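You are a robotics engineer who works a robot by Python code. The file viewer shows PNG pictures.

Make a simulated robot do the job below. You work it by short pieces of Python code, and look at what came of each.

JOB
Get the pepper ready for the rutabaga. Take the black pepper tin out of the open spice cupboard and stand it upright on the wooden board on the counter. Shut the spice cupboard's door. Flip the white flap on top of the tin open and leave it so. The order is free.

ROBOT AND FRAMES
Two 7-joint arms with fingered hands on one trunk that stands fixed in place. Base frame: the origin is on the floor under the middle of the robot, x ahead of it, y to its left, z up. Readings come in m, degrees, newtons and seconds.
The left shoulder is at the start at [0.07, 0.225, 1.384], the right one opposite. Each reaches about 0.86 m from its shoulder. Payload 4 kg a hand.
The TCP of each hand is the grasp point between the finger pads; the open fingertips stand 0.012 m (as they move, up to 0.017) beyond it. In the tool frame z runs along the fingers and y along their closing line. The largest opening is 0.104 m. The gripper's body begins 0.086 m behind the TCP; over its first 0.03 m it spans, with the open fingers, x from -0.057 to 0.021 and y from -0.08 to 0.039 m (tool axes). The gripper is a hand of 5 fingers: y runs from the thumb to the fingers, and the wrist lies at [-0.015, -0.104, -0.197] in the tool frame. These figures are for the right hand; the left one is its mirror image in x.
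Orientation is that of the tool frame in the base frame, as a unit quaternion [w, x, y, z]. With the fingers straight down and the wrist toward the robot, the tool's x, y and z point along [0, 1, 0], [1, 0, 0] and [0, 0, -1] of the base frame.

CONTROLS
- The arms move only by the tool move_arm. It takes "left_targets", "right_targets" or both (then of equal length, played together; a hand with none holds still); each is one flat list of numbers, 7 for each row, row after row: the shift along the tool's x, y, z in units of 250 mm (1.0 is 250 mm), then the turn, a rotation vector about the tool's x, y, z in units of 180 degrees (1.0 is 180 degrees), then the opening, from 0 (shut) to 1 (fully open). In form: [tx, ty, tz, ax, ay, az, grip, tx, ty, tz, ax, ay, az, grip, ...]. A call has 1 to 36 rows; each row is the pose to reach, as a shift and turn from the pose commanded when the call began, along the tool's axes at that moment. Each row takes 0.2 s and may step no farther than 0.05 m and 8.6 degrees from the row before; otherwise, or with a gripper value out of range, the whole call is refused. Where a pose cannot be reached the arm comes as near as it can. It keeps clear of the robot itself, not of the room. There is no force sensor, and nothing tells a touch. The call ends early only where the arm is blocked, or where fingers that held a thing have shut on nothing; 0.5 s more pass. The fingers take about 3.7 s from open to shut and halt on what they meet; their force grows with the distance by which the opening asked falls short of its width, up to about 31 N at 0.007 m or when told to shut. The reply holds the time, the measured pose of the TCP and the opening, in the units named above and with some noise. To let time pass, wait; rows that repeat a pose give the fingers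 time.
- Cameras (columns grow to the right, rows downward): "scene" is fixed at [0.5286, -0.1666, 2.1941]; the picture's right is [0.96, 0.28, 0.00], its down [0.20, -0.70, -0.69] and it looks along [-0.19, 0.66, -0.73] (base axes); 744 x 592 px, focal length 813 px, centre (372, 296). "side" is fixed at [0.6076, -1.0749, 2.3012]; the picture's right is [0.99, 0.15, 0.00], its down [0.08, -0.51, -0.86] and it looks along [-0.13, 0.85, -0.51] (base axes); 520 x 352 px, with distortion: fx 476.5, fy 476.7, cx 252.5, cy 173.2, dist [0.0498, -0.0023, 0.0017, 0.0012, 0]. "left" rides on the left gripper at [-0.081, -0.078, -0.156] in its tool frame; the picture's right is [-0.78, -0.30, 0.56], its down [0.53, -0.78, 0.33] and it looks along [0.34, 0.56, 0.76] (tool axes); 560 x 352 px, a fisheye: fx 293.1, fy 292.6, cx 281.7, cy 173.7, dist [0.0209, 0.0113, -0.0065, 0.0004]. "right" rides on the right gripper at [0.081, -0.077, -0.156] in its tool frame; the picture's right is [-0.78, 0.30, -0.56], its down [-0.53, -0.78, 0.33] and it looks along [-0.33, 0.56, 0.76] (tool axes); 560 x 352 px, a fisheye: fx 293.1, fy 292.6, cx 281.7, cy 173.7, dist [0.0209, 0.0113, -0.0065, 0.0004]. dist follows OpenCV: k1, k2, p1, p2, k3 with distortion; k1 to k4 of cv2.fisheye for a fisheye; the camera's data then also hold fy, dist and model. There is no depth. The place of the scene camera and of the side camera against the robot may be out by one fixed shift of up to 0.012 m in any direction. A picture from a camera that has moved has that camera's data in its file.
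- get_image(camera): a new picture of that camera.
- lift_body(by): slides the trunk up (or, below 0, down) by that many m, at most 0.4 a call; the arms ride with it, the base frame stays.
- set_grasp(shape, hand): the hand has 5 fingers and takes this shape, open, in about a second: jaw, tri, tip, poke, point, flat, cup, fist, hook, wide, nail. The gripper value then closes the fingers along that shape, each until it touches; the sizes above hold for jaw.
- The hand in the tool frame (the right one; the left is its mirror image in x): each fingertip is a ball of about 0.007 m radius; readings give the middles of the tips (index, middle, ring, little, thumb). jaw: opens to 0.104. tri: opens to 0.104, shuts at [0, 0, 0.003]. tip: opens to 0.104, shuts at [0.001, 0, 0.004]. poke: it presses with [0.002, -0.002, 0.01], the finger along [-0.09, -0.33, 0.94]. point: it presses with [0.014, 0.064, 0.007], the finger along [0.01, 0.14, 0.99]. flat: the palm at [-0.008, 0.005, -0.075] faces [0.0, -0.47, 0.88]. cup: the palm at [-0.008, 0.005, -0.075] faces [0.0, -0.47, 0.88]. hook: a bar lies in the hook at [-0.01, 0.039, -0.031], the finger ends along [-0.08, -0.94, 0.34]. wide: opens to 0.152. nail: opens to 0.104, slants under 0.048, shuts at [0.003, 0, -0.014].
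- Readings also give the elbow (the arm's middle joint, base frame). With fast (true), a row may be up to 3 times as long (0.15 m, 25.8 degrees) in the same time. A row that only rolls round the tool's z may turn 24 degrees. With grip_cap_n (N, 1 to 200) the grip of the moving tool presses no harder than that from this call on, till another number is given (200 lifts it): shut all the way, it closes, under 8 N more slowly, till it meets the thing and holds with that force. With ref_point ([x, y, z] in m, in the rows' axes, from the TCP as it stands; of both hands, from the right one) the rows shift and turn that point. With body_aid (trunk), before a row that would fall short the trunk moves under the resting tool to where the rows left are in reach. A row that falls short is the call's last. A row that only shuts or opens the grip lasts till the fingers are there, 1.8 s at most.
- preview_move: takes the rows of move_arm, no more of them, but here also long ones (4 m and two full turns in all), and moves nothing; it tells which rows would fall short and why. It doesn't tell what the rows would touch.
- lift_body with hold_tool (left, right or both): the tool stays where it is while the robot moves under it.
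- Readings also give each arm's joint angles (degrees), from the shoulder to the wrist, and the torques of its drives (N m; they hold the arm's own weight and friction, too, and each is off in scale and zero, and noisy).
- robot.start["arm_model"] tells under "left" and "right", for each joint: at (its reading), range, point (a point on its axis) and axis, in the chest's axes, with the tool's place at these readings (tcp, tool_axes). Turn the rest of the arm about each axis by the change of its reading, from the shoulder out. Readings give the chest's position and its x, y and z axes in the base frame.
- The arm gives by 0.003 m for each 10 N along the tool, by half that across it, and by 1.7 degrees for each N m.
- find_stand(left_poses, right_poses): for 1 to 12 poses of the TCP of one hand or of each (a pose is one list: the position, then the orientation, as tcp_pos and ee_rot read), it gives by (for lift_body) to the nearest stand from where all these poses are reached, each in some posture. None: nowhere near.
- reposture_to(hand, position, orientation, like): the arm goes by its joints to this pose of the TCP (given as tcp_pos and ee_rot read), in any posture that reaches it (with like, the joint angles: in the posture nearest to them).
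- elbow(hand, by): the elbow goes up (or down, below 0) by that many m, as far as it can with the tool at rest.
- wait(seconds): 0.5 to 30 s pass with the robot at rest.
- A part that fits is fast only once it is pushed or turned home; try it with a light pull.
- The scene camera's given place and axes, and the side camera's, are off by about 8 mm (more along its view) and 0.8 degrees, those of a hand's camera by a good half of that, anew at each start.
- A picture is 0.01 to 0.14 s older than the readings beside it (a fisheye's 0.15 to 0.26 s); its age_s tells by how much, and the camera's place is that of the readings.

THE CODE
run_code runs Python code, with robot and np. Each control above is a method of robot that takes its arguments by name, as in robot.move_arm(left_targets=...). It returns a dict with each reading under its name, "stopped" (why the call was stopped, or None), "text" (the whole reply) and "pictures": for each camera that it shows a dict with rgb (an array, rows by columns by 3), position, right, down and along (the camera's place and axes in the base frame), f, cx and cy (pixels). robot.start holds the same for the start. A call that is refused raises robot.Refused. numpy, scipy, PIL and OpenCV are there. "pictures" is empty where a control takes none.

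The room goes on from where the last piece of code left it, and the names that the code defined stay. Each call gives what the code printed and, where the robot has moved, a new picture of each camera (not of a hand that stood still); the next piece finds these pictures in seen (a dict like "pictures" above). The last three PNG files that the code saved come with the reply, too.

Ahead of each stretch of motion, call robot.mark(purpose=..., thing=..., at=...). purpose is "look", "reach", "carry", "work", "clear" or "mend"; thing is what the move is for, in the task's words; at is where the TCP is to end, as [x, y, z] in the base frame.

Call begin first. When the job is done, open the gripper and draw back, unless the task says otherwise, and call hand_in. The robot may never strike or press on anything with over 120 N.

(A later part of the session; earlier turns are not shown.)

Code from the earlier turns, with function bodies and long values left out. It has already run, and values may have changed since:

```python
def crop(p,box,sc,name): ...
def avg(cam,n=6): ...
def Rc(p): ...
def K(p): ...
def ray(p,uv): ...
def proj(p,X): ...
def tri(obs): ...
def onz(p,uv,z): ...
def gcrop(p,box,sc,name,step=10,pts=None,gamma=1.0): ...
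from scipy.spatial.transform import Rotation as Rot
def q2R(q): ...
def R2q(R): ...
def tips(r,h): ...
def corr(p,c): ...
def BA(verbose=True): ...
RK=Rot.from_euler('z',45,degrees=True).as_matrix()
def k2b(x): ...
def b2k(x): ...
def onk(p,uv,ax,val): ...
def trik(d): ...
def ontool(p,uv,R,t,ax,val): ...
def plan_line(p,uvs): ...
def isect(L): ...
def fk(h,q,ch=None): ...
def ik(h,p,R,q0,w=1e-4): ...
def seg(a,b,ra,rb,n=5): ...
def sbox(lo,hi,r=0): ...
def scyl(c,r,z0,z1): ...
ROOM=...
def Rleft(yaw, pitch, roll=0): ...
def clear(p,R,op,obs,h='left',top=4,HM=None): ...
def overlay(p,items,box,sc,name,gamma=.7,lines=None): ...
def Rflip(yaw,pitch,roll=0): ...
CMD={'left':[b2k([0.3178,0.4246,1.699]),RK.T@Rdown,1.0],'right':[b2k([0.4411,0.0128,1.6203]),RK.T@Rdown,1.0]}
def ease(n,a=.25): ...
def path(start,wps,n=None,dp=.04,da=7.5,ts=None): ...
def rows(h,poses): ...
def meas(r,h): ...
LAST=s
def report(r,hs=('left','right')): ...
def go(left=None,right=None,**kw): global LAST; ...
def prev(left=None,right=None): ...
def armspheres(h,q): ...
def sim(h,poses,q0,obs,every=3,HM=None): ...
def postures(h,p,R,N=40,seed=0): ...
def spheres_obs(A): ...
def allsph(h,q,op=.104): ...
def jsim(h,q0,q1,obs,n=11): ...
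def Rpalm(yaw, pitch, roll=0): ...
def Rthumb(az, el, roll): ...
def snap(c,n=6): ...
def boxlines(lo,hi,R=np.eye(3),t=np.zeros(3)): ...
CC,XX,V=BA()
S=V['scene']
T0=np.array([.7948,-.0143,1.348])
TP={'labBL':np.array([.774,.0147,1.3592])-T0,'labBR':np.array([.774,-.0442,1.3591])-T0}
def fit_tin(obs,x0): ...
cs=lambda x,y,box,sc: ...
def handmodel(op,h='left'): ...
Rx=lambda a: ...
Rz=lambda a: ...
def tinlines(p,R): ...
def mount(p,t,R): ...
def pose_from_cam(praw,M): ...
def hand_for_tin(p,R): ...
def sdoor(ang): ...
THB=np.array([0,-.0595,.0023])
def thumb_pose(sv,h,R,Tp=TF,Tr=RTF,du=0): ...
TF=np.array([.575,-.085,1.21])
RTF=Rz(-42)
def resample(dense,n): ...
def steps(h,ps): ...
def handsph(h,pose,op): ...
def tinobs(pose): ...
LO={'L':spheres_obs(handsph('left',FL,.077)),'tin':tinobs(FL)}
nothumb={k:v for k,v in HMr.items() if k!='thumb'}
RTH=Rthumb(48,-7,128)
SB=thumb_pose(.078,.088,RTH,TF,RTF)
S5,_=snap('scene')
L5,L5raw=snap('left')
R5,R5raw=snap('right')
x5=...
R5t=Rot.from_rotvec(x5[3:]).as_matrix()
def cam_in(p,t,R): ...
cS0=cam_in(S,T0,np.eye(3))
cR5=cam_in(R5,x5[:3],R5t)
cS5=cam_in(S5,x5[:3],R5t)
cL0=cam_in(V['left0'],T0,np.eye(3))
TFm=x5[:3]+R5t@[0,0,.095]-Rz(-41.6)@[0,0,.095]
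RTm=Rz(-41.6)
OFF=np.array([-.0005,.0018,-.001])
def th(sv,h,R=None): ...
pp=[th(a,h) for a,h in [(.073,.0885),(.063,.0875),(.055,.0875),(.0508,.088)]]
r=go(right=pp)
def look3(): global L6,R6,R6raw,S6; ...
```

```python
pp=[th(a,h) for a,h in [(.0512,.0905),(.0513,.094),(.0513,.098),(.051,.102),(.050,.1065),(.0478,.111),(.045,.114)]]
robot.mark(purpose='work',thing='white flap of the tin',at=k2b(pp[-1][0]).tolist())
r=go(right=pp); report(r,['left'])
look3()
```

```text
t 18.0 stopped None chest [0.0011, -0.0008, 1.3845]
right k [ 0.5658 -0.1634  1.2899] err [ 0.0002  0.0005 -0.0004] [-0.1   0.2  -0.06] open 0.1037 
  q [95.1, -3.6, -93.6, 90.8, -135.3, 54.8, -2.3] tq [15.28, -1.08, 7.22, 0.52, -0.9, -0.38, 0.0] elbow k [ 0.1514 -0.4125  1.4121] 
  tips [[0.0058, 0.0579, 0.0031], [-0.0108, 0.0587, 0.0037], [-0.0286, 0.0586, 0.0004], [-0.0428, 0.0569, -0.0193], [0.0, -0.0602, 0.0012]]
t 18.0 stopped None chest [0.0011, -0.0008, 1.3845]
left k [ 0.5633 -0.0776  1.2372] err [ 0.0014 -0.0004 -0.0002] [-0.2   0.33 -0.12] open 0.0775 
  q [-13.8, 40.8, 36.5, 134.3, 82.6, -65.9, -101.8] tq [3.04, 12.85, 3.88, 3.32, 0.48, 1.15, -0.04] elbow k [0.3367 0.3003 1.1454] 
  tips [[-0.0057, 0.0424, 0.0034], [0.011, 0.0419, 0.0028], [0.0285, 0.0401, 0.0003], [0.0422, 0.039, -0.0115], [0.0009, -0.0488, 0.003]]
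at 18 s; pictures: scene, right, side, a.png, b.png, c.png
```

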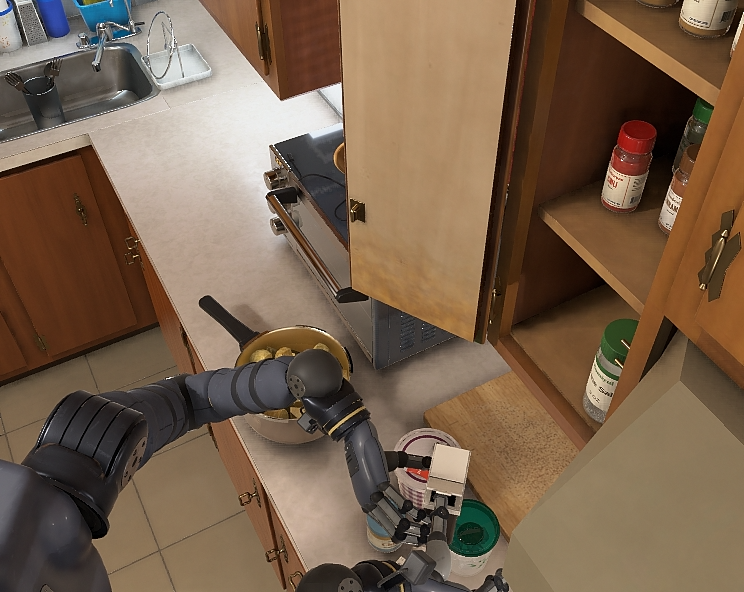

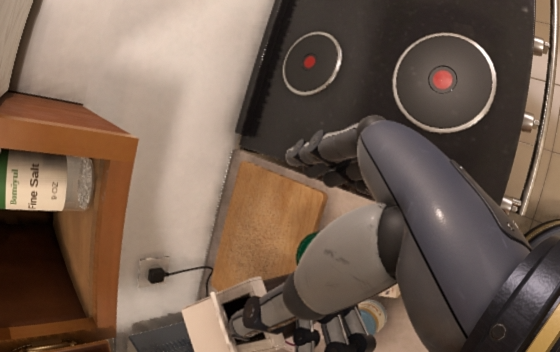

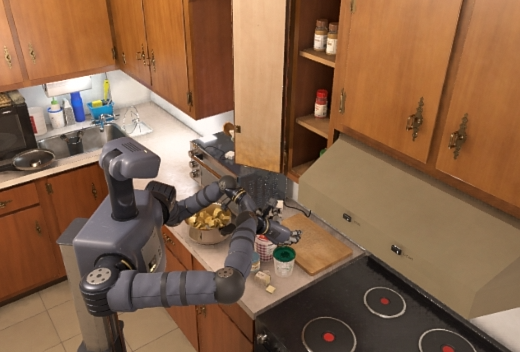

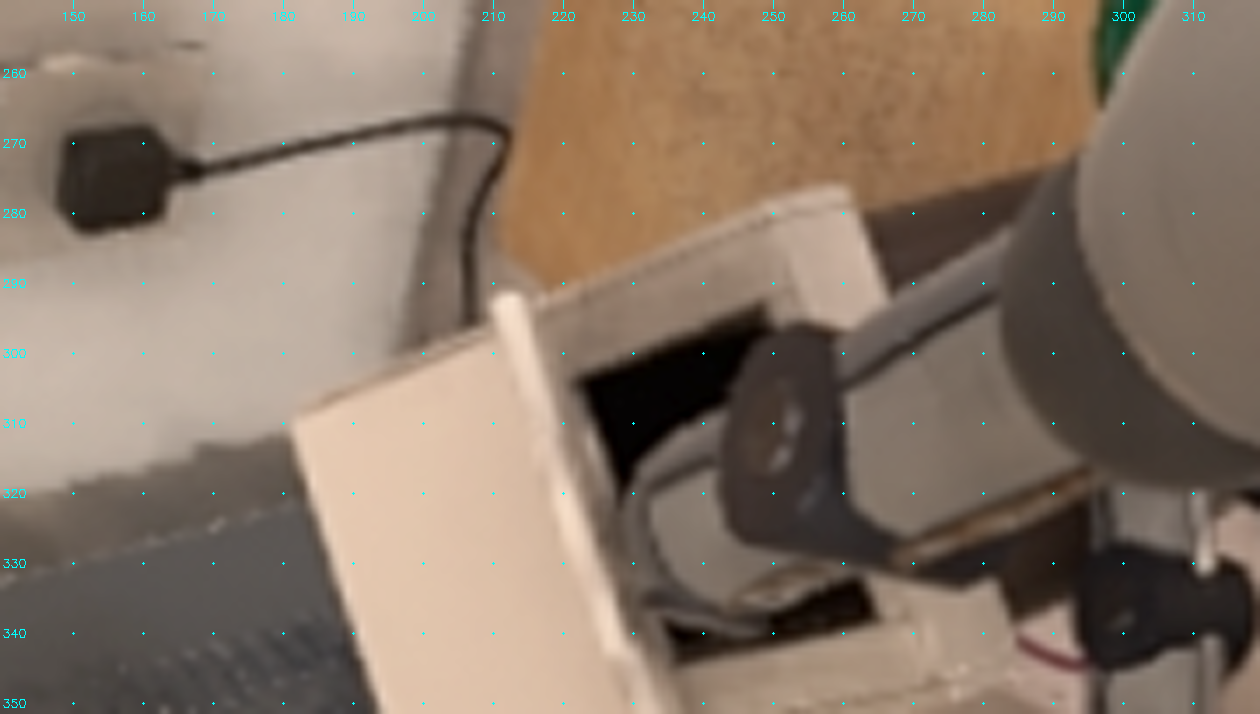

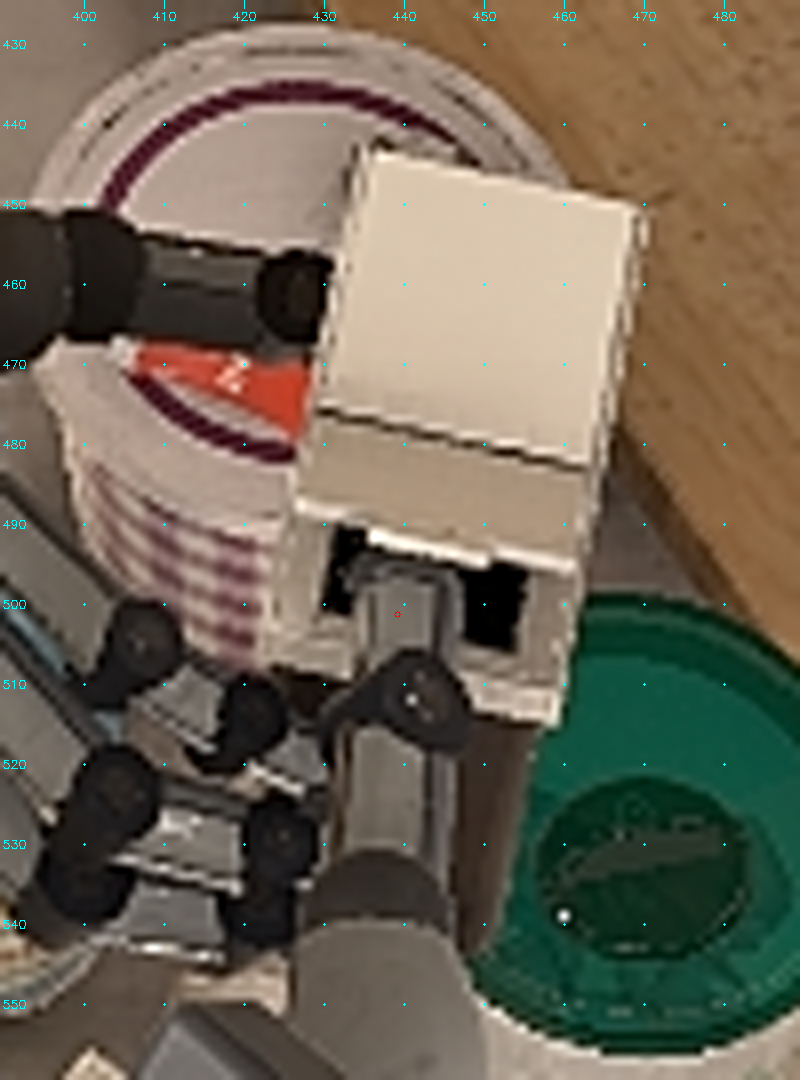

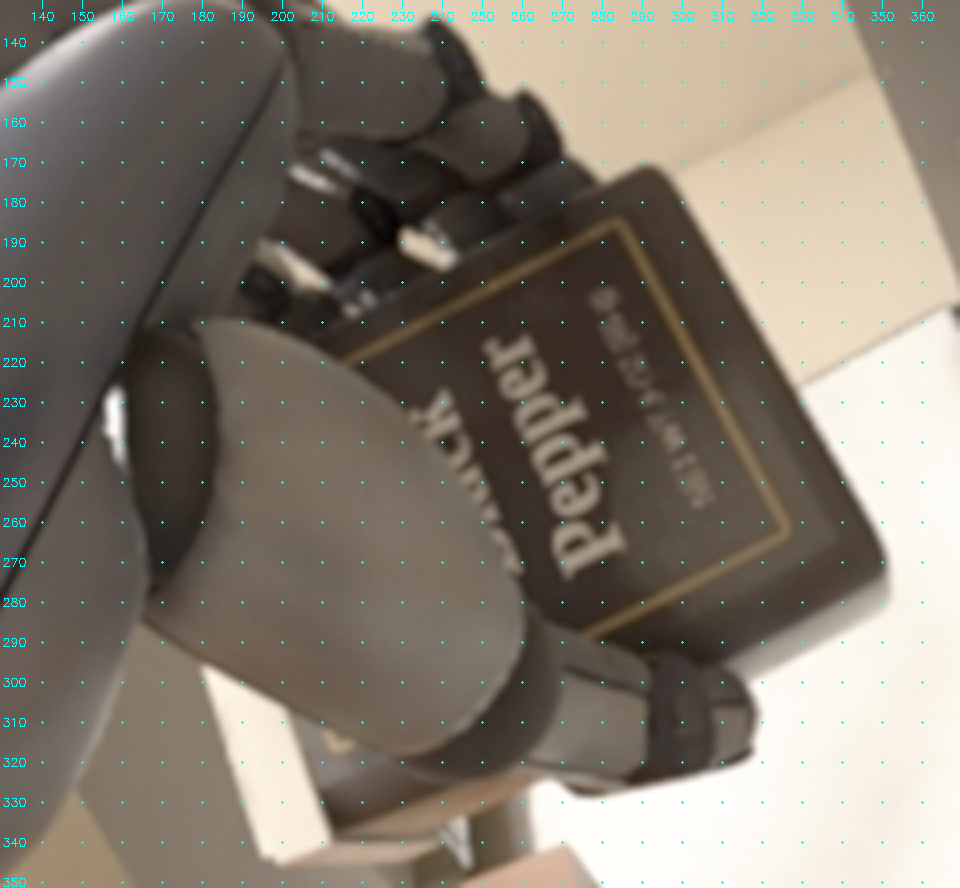

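```python
arc=lambda rad,a:th(.0056+rad*np.cos(np.radians(a)),.099+rad*np.sin(np.radians(a)))
pp=[arc(a,b_) for a,b_ in [(.039,28),(.036,40),(.0345,54),(.034,68),(.034,79),(.034,85)]]
print(min(clear(p_,R_,.104,{**LO,**ROOM},'right',top=1,HM=nothumb)[0] for p_,R_,_ in pp))
robot.mark(purpose='work',thing='white flap of the tin',at=k2b(pp[-1][0]).tolist())
r=go(right=pp); report(r,['left'])
look3()
gcrop(R6,(170,240,350,352),7,'a.png',10,gamma=.9)
gcrop(L6,(60,130,370,352),4,'c.png',10,gamma=.7)
```

```text
(0.0342, 'little', 'tin')
t 19.4 stopped None chest [0.001, -0.0009, 1.3845]
right k [ 0.5898 -0.1356  1.309 ] err [ 0.0001  0.0011 -0.0001] [-0.15  0.11  0.06] open 0.1037 
  q [96.7, -9.9, -91.9, 83.5, -132.2, 55.2, -4.6] tq [14.41, -0.33, 7.07, -0.09, -0.84, -0.52, -0.03] elbow k [ 0.1698 -0.3826  1.4218] 
  tips [[0.0058, 0.0579, 0.0031], [-0.0108, 0.0587, 0.0037], [-0.0286, 0.0586, 0.0004], [-0.0428, 0.0569, -0.0193], [0.0, -0.0602, 0.0012]]
t 19.4 stopped None chest [0.001, -0.0009, 1.3845]
left k [ 0.5633 -0.0776  1.2373] err [ 0.0014 -0.0004 -0.0001] [-0.2   0.33 -0.12] open 0.0772 
  q [-13.8, 40.8, 36.5, 134.3, 82.6, -65.9, -101.8] tq [3.17, 12.07, 3.7, 3.12, 0.51, 1.15, 0.0] elbow k [0.3367 0.3003 1.1454] 
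  tips [[-0.0057, 0.0424, 0.0034], [0.011, 0.0419, 0.0028], [0.0285, 0.0401, 0.0003], [0.0422, 0.039, -0.0115], [0.0004, -0.049, 0.0033]]
at 19 s; pictures: scene, right, side, b.png, a.png, c.png
```

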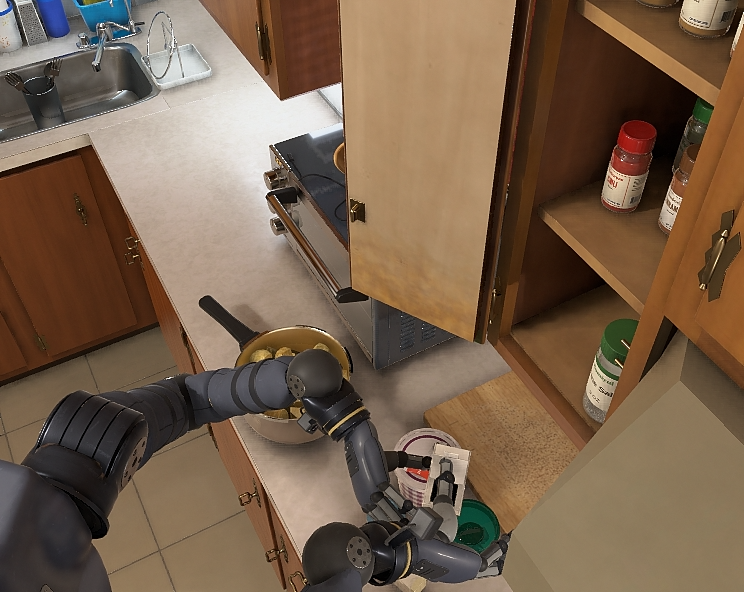

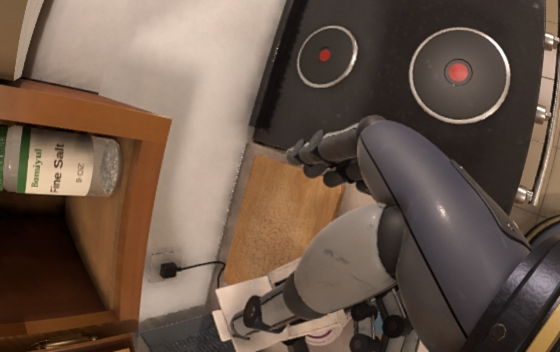

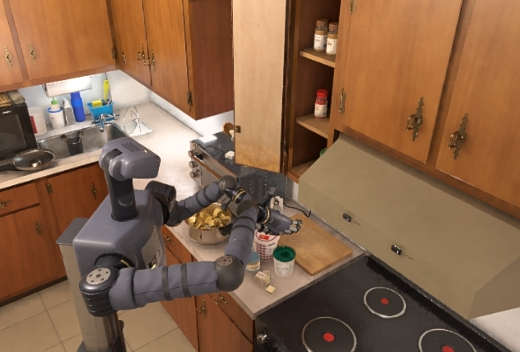

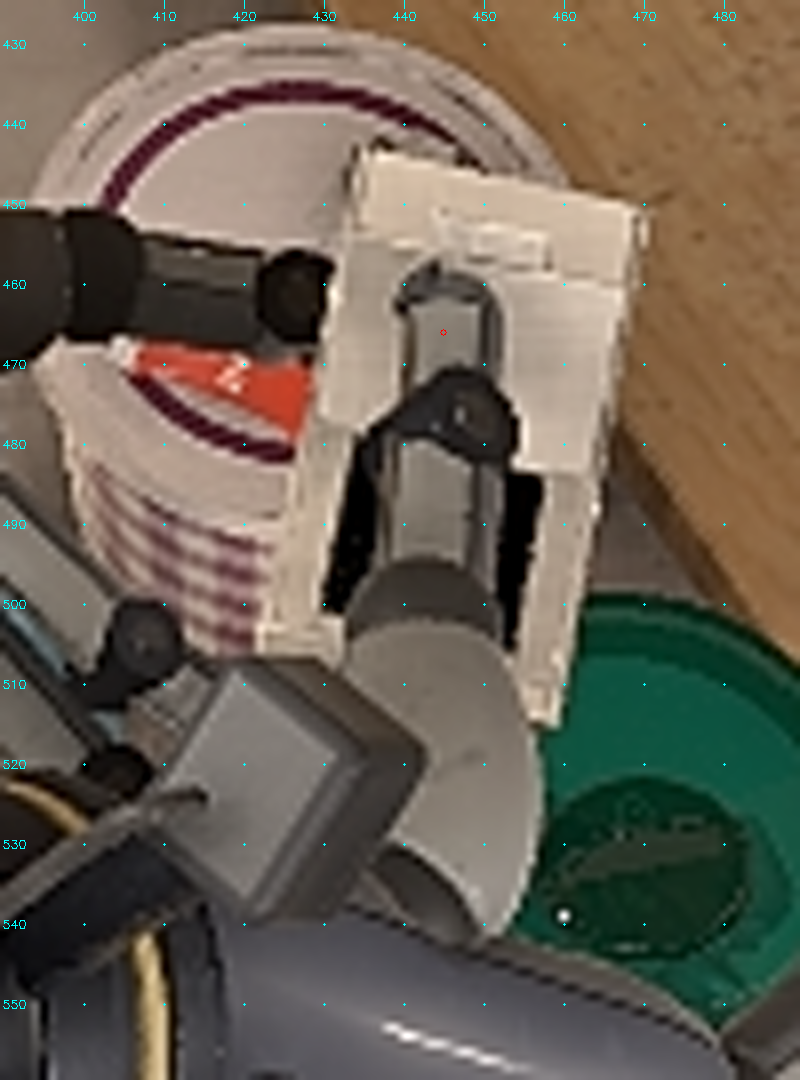

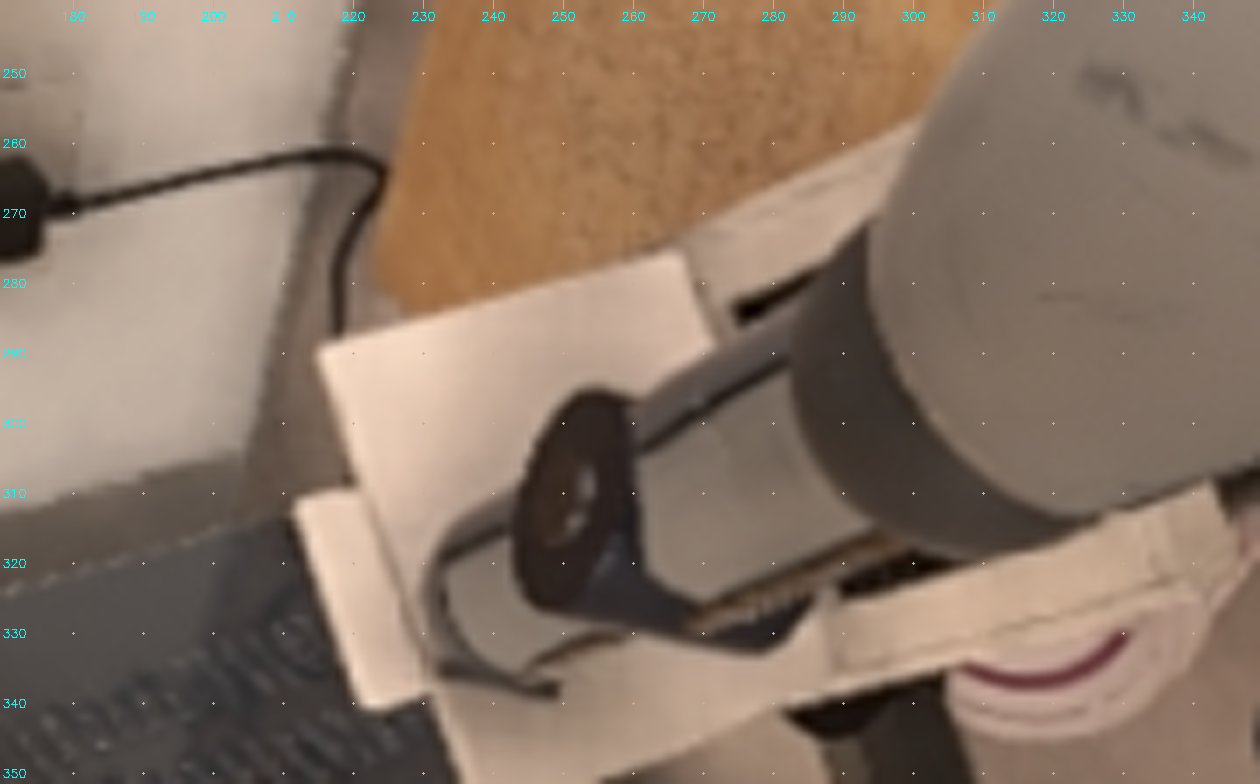

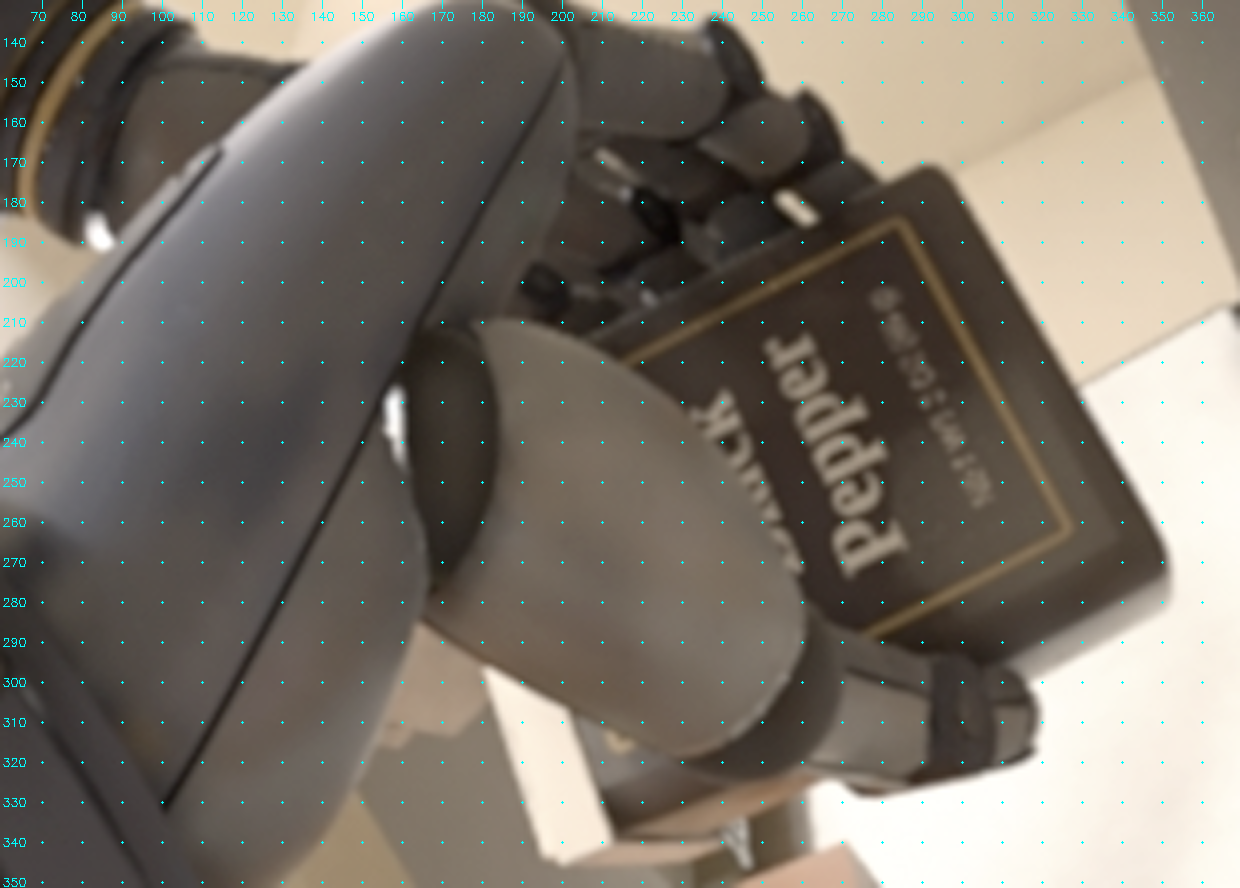

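```python
def flapang(obs,t=None,R=None):
    t=x5[:3] if t is None else t; R=R5t if R is None else R
    X,res=tri([(cam_in(p,t,R),uv) for p,uv in obs]); print(X,res,'angle',np.degrees(np.arctan2(X[2]-.1,-X[1]-.0056)))
flapang([(S6,(467,460)),(R6,(215,289))])
pp=[arc(.034,91),arc(.034,97)]
robot.mark(purpose='work',thing='white flap of the tin',at=k2b(pp[-1][0]).tolist())
r=go(right=pp); report(r,['left'])
look3()
gcrop(R6,(170,240,350,352),7,'a.png',10,gamma=.9)
gcrop(L6,(60,130,370,352),4,'c.png',10,gamma=.7)
```

```text
[0.0237 0.0044 0.137 ] [array([0., 0.]), array([0. , 0.1])] angle 105.14336738614868
t 20.4 stopped None chest [0.001, -0.001, 1.3845]
right k [ 0.5951 -0.1307  1.3089] err [ 0.0007  0.0006 -0.0001] [-0.1   0.2  -0.06] open 0.1037 
  q [96.7, -11.2, -91.8, 81.8, -132.0, 55.0, -5.0] tq [14.89, -0.21, 6.86, 0.29, -0.89, -0.46, -0.01] elbow k [ 0.175  -0.3746  1.418 ] 
  tips [[0.0058, 0.0579, 0.0031], [-0.0108, 0.0587, 0.0037], [-0.0286, 0.0586, 0.0004], [-0.0428, 0.0569, -0.0193], [0.0, -0.0602, 0.0012]]
t 20.4 stopped None chest [0.001, -0.001, 1.3845]
left k [ 0.5632 -0.0777  1.2373] err [ 0.0013 -0.0004 -0.0001] [-0.2   0.33 -0.12] open 0.0772 
  q [-13.8, 40.8, 36.5, 134.3, 82.6, -65.9, -101.8] tq [3.19, 12.27, 3.97, 3.38, 0.52, 1.18, 0.02] elbow k [0.3367 0.3003 1.1454] 
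  tips [[-0.0057, 0.0424, 0.0034], [0.011, 0.0419, 0.0028], [0.0285, 0.0401, 0.0003], [0.0422, 0.039, -0.0115], [0.0004, -0.049, 0.0033]]
at 20 s; pictures: scene, right, side, b.png, a.png, c.png
```

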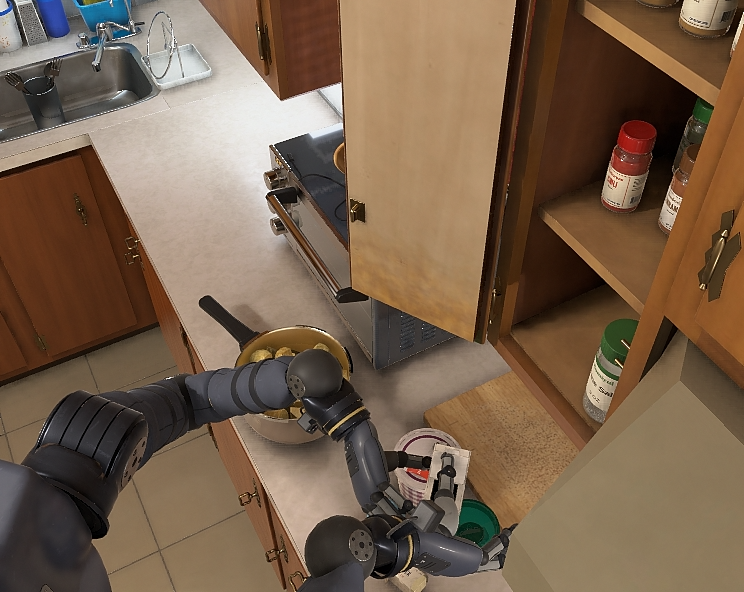

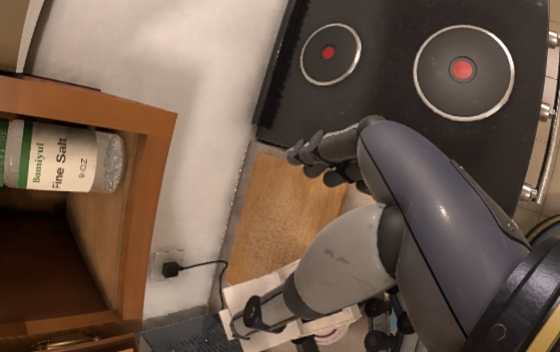

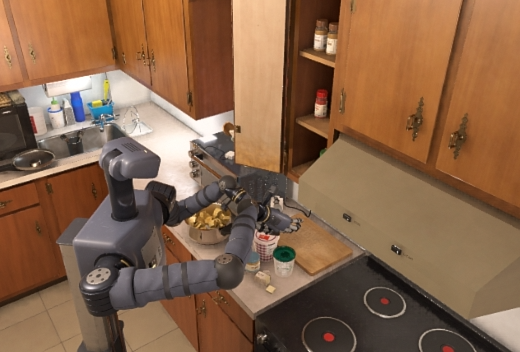

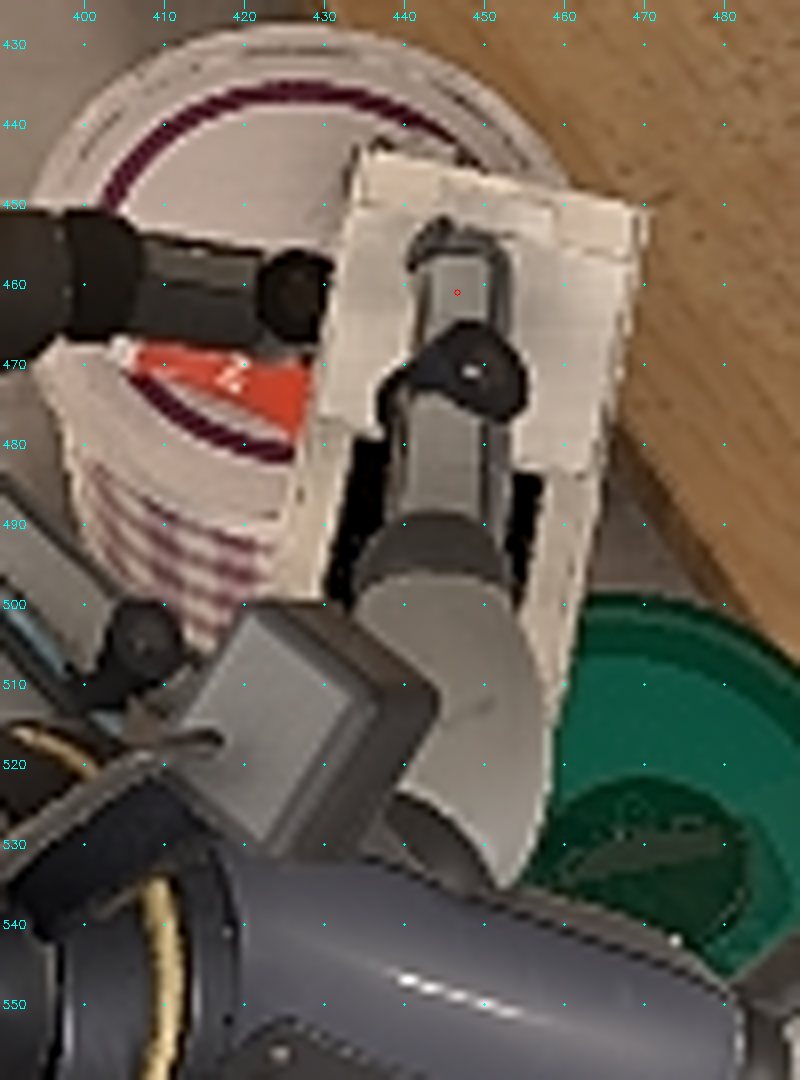

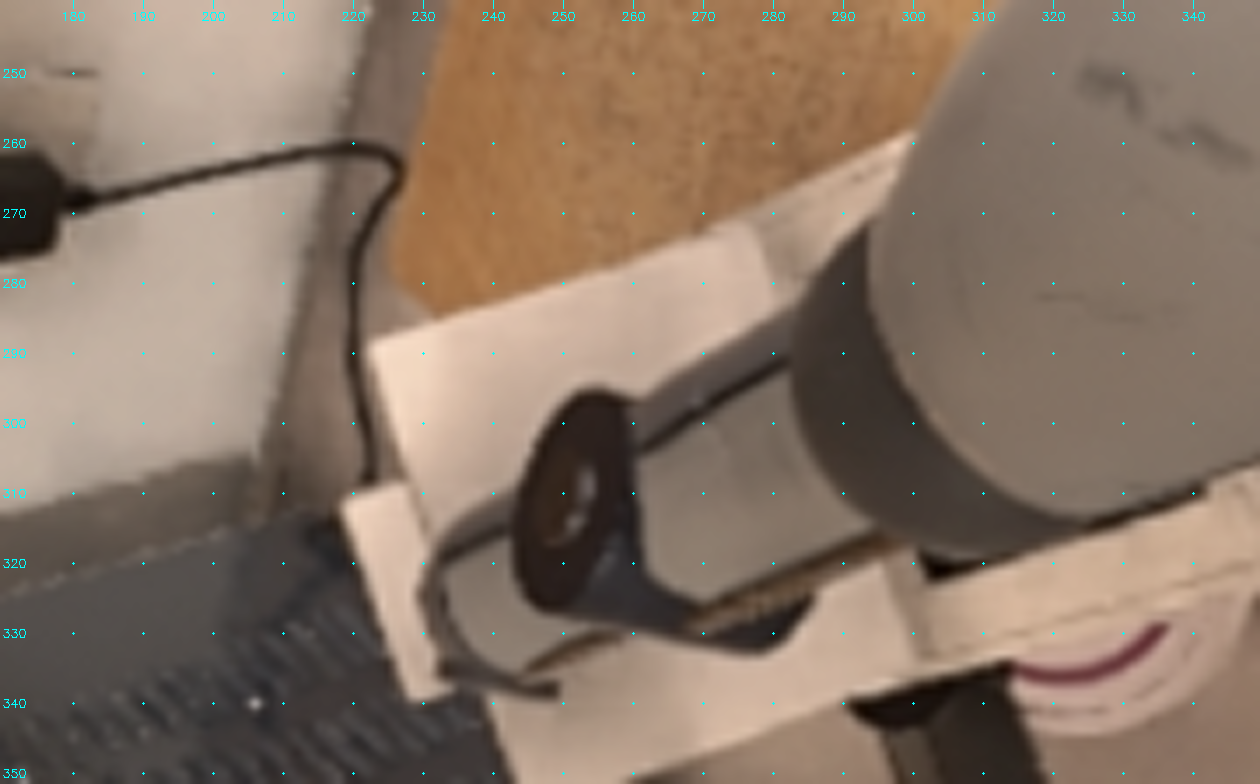

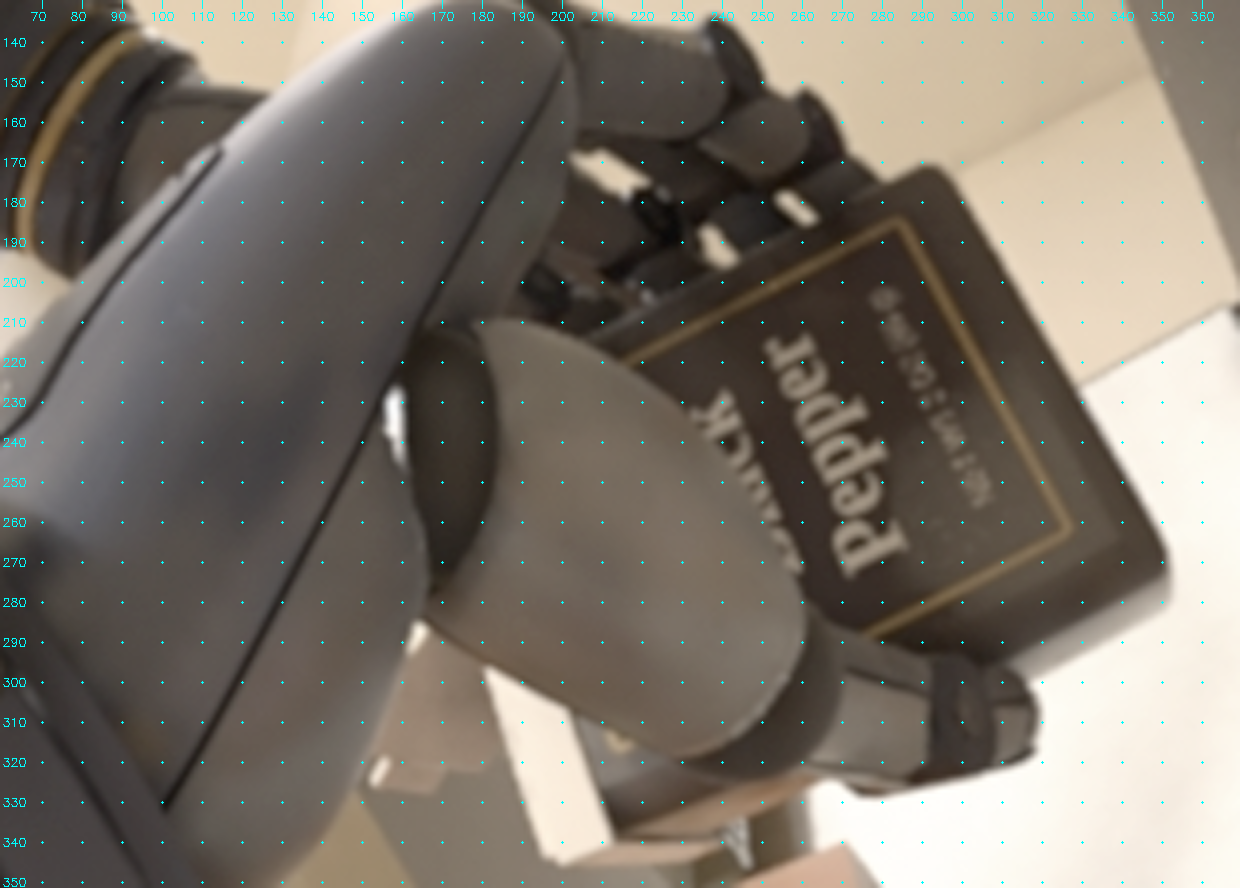

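```python
RE=(np.array([.43,-.34,1.29]),RTH,1.0)
rp=path(CMD['right'],[th(.06,.135),RE],dp=.042)
print(len(rp)); sim('right',rp,r['right_joint angles'],{**ROOM,'L':LO['L']},2)
tx=robot.preview_move(right_targets=rows('right',rp))['text']; print(tx); assert 'every row is in reach' in tx
robot.mark(purpose='clear',thing='white flap of the tin',at=k2b(RE[0]).tolist())
r=go(right=rp)
S7,_=snap('scene'); L7,L7raw=snap('left'); R7,R7raw=snap('right'); D7,_=snap('side')
gcrop(S7,(390,425,490,560),8,'b.png',10,gamma=1.1)
gcrop(L7,(130,150,370,352),6,'c.png',10,gamma=.7)
gcrop(R7,(0,0,400,352),3,'a.png',20,gamma=.8)
```

```text
9
0 [ 0.587 -0.14   1.31 ] [  97.   -9.  -92.   84. -133.   55.   -4.] e0.000 elb [ 0.17 -0.38  1.42] [(0.0456, 'little', 'L')] (0.129, 'hood')
2 [ 0.544 -0.19   1.311] [  97.    2.  -92.   96. -133.   55.   -4.] e0.000 elb [ 0.13 -0.44  1.42] [(0.0575, 'thumb', 'L')] (0.143, 'hood')
4 [ 0.497 -0.248  1.307] [  97.   15.  -93.  107. -133.   53.   -6.] e0.000 elb [ 0.07 -0.48  1.42] [(0.1051, 'thumb', 'L')] (0.182, 'hood')
6 [ 0.452 -0.308  1.297] [  96.   28.  -94.  113. -131.   48.  -11.] e0.000 elb [ 0.   -0.52  1.41] [(0.1443, 'thumb', 'hood')] (0.228, 'hood')
8 [ 0.43 -0.34  1.29] [  96.   35.  -95.  115. -130.   45.  -14.] e0.000 elb [-0.03 -0.53  1.41] [(0.1628, 'thumb', 'hood')] (0.251, 'hood')
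every row is in reach
right fingertips at the last pose, as now bent (base frame): [[0.593, 0.051, 1.262], [0.584, 0.049, 1.248], [0.573, 0.043, 1.236], [0.559, 0.024, 1.23], [0.498, 0.082, 1.324]]
t 22.6 stopped None chest [-0.0001, 0.0011, 1.3852]
right k [ 0.4303 -0.3388  1.2895] err [ 0.0003  0.0012 -0.0005] [ 0.07  0.11 -0.08] open 0.1037 
  q [96.5, 34.6, -96.1, 115.3, -130.0, 44.2, -14.0] tq [13.81, -1.34, 7.35, 0.7, -0.76, -0.65, 0.02] elbow k [-0.0325 -0.5277  1.4145] 
  tips [[0.0058, 0.0579, 0.0031], [-0.0108, 0.0587, 0.0037], [-0.0286, 0.0586, 0.0004], [-0.0428, 0.0569, -0.0193], [0.0, -0.0602, 0.0012]]
at 23 s; pictures: scene, right, side, b.png, c.png, a.png
```

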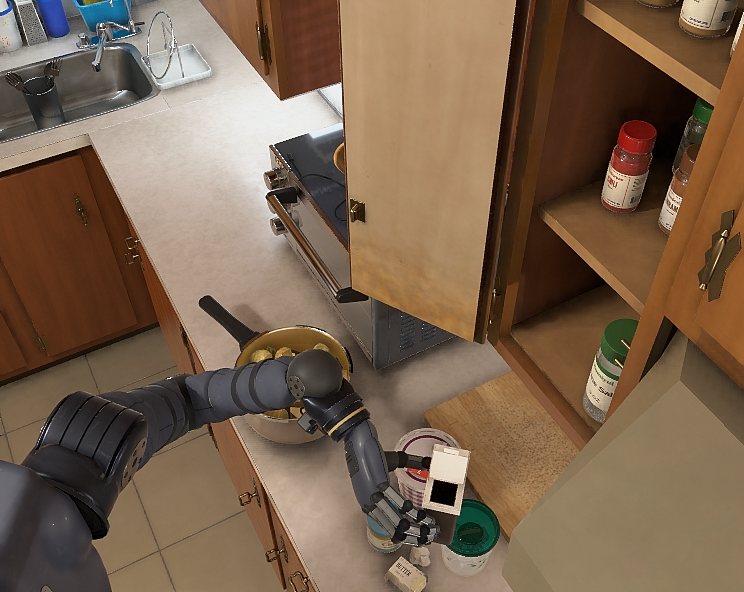

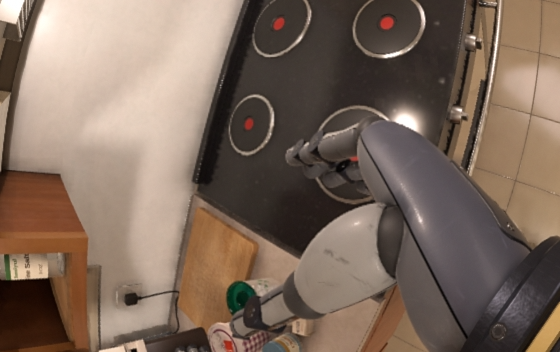

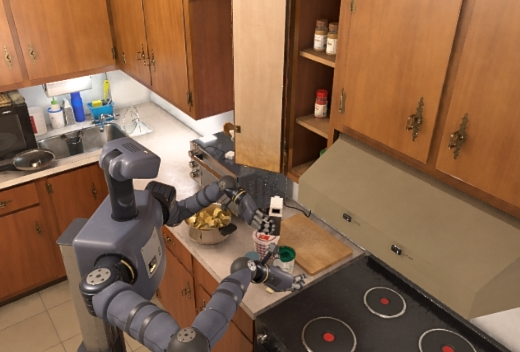

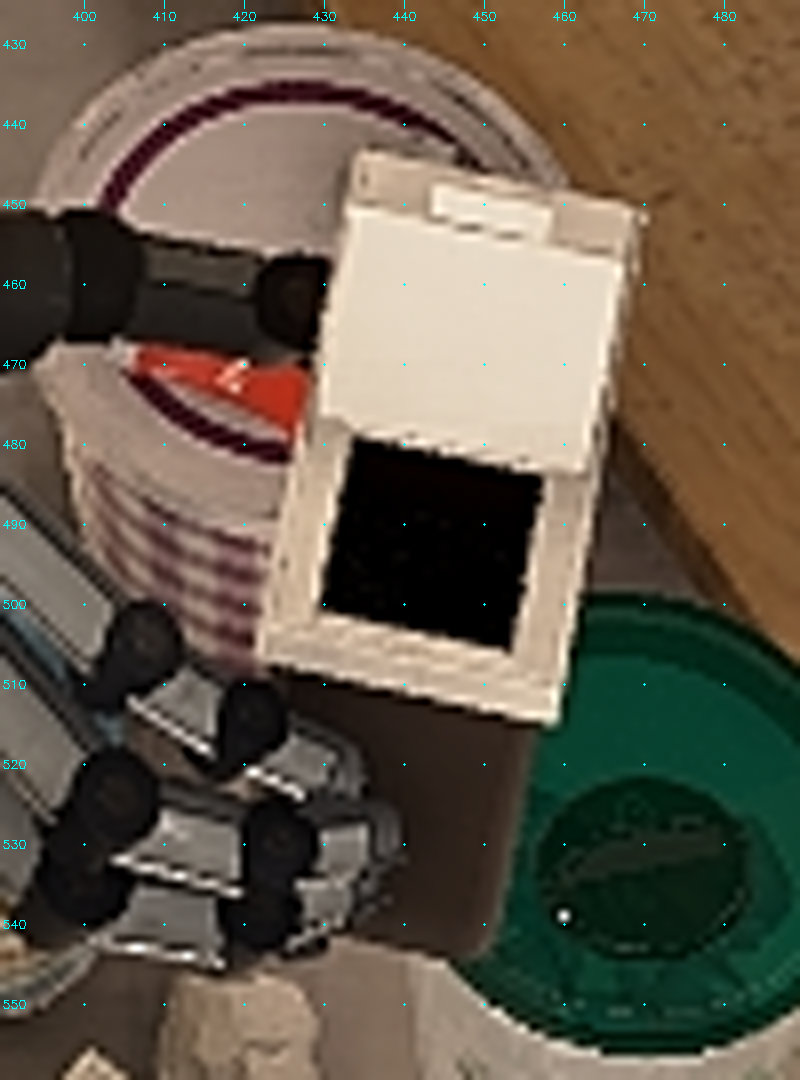

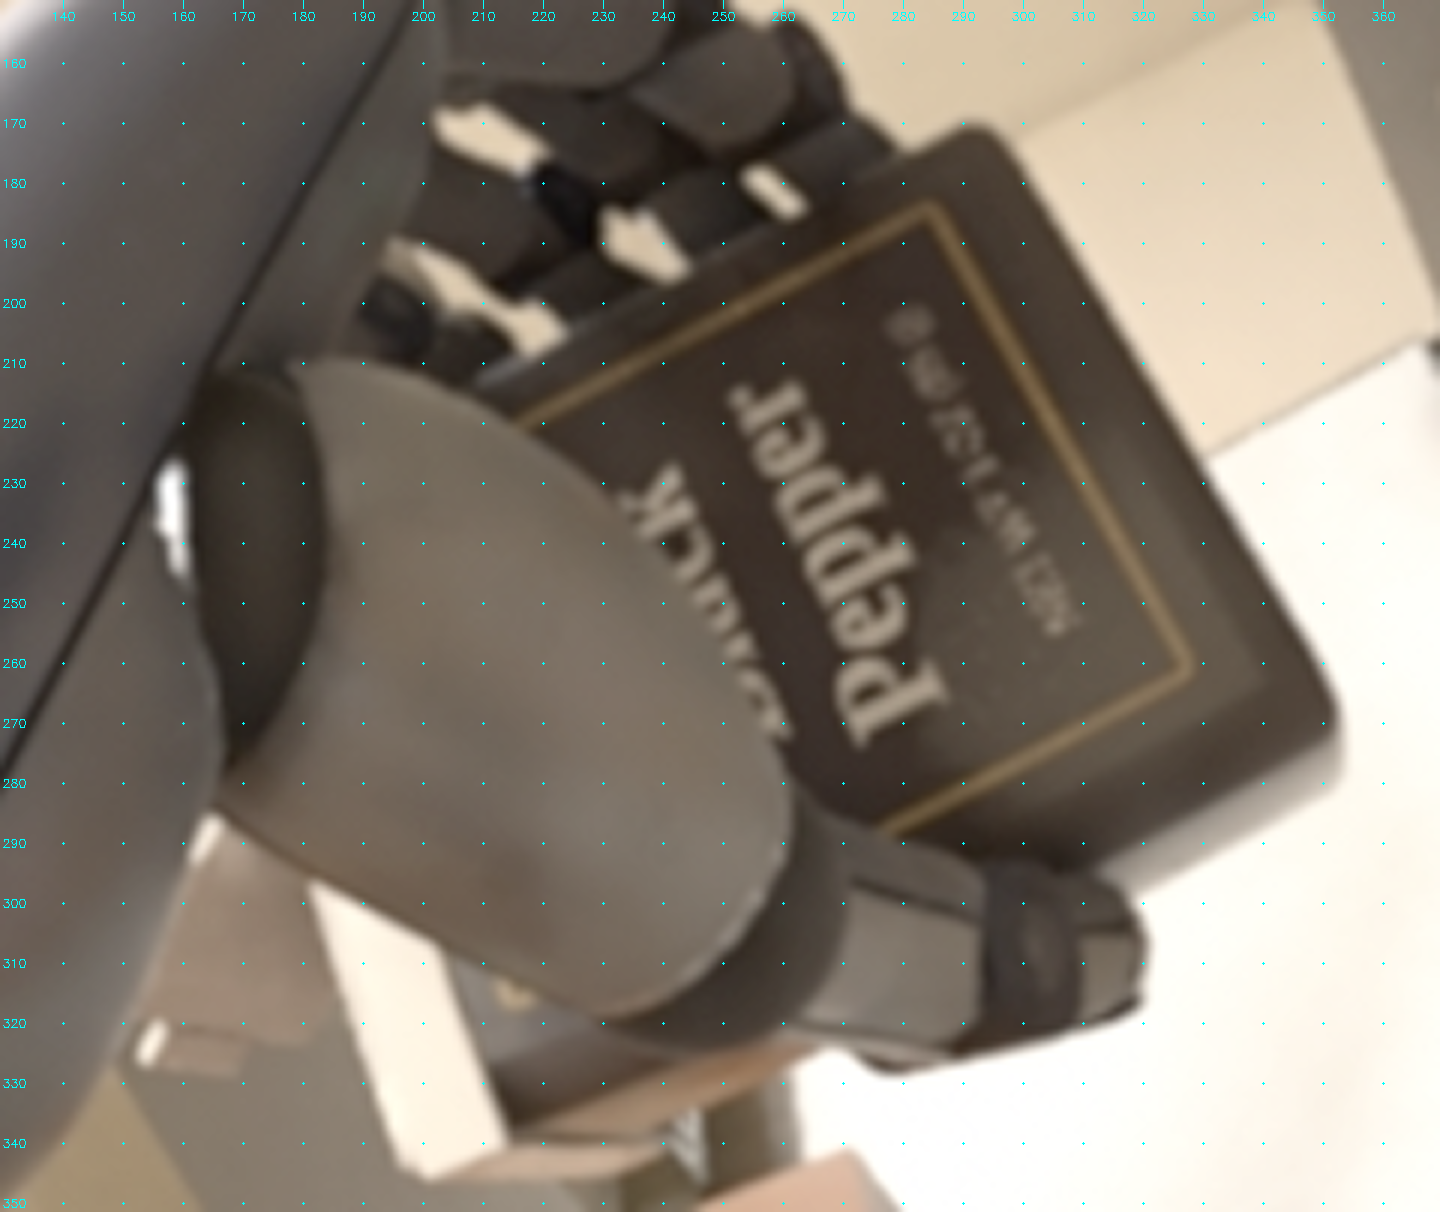

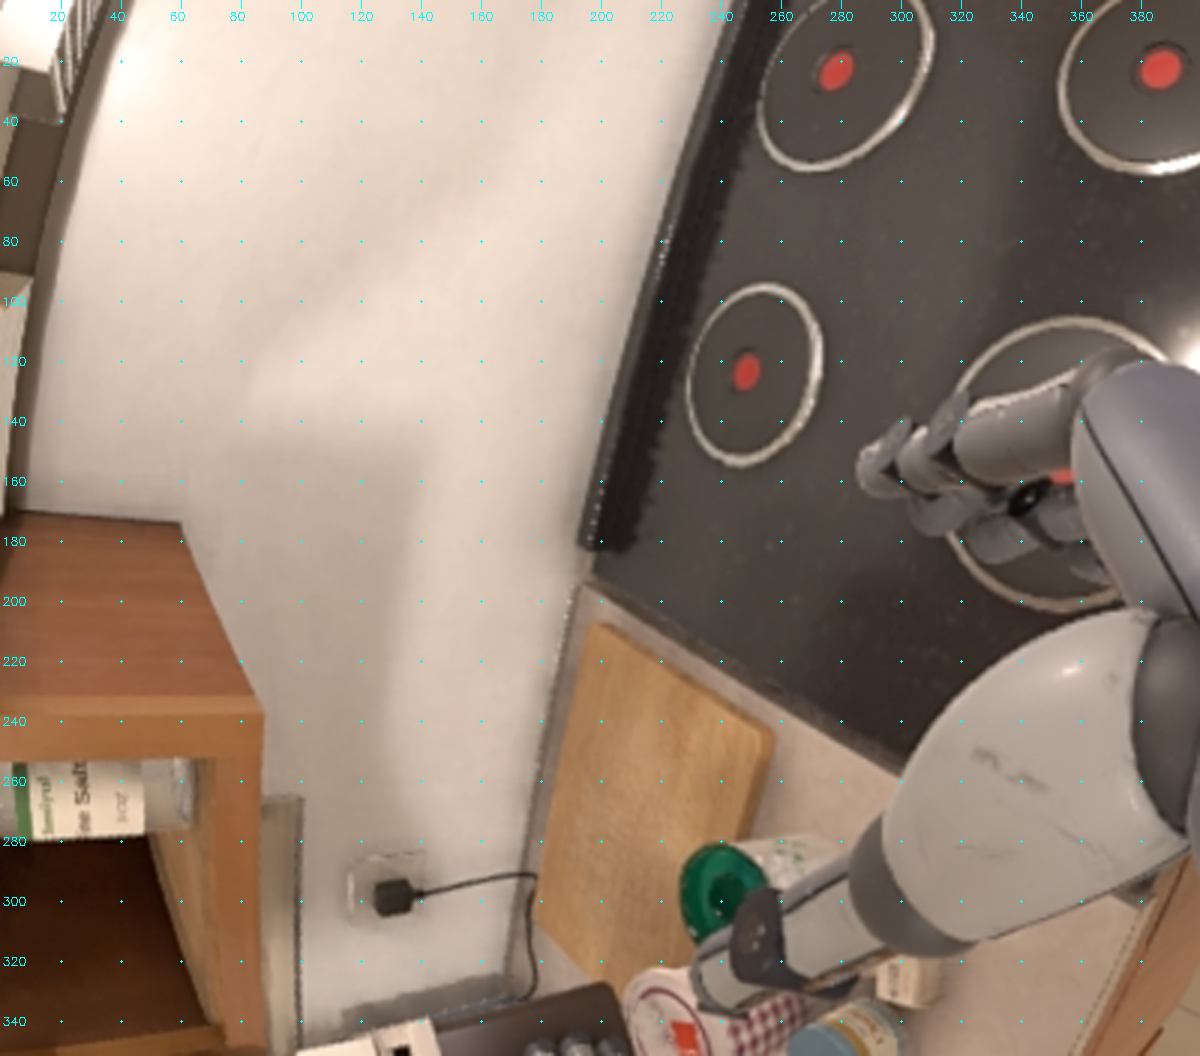

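```python
def fat(op):
    H=handmodel(op); H['wrist'][:,3]+=.007; H['cam'][:,3]+=.003; return H
ROOM['board']=sbox((.739,-.132,.9),(.987,.222,.935)); ROOM['ric']=scyl((.667,.0856),.06,.9,1.045); ROOM['green']=scyl((.665,-.042),.049,.9,1.018)
ROOM['oven']=sbox((.695,.34,.9),(1.05,.8,1.2)); ROOM['ovenh']=sbox((.645,.365,1.13),(.71,.75,1.18))
out=[]; HF=fat(.09); ob={k:f for k,f in ROOM.items() if k not in('board','counter')}
for yaw in (0,-10,-20,-30,-42):
    for u in (.81,.83,.85,.87):
        for v in (.04,.06,.08,.10,.12,.14):
            p,R,_=hand_for_tin([u,v,.935],Rz(yaw))
            a=clear(p,R,0,ob,top=1,HM=HF)[0]; b_=clear(p,R,0,{'board':ROOM['board']},top=1,HM={'cam':HF['cam']})[0]
            out.append((min(a[0],b_[0]+.015),yaw,u,v,a,b_))
for o in sorted(out,reverse=True)[:14]: print(o)
p,R,_=hand_for_tin([.83,.10,.935],Rz(-20)); print(clear(p,R,0,{k:ROOM[k] for k in('board','counter')},HM=HF))
print('boardFR',trik([(R7,(258.5,243)),('left0',(381,195.3)),('side',(311.3,273.2))]),'BR',trik([(R7,(199,206)),('right0',(48.5,69.5)),('side',(353,250.7)),('left1',(490.5,146.5))]))
```

```text
(0.0358, -10, 0.87, 0.14, (0.0358, 'wrist', 'oven'), (0.0415, 'cam', 'board'))
(0.0321, -20, 0.87, 0.1, (0.0321, 'palm', 'ric'), (0.0193, 'cam', 'board'))
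(0.0305, -10, 0.87, 0.12, (0.0305, 'wrist', 'ric'), (0.0341, 'cam', 'board'))
(0.03, -42, 0.87, 0.06, (0.0409, 'palm', 'ric'), (0.015, 'cam', 'board'))
(0.0273, -20, 0.87, 0.12, (0.0273, 'wrist', 'oven'), (0.0325, 'cam', 'board'))
(0.026799999999999997, -30, 0.87, 0.08, (0.0341, 'palm', 'ric'), (0.0118, 'cam', 'board'))
(0.0254, -20, 0.87, 0.08, (0.0254, 'wrist', 'ric'), (0.0126, 'cam', 'board'))
(0.0232, -30, 0.87, 0.1, (0.0232, 'wrist', 'oven'), (0.0292, 'cam', 'board'))
(0.0213, -42, 0.87, 0.08, (0.0213, 'wrist', 'oven'), (0.0328, 'cam', 'board'))
(0.0213, -42, 0.85, 0.08, (0.0213, 'wrist', 'oven'), (0.0328, 'cam', 'board'))
(0.0212, -42, 0.85, 0.06, (0.0212, 'palm', 'ric'), (0.015, 'cam', 'board'))
(0.0209, -10, 0.85, 0.14, (0.0209, 'palm', 'ric'), (0.0584, 'cam', 'board'))
(0.0207, 0, 0.87, 0.14, (0.0207, 'wrist', 'ric'), (0.0488, 'cam', 'board'))
(0.0205, -30, 0.85, 0.1, (0.0205, 'palm', 'ric'), (0.0336, 'cam', 'board'))
[(0.0071, 'index', 'board'), (0.0159, 'cam', 'counter'), (0.0223, 'middle', 'board'), (0.0255, 'thumb', 'board')]
boardFR (array([ 0.7406, -0.1321,  0.9267]), [[-2.5, 1.0], [0.1, -0.3], [-0.2, 1.4]]) BR (array([ 0.9874, -0.1325,  0.9321]), [[-1.9, -0.2], [0.1, 0.7], [0.2, 0.4], [1.1, -0.3]])
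at 23 s; pictures: none, as the robot has not moved
```

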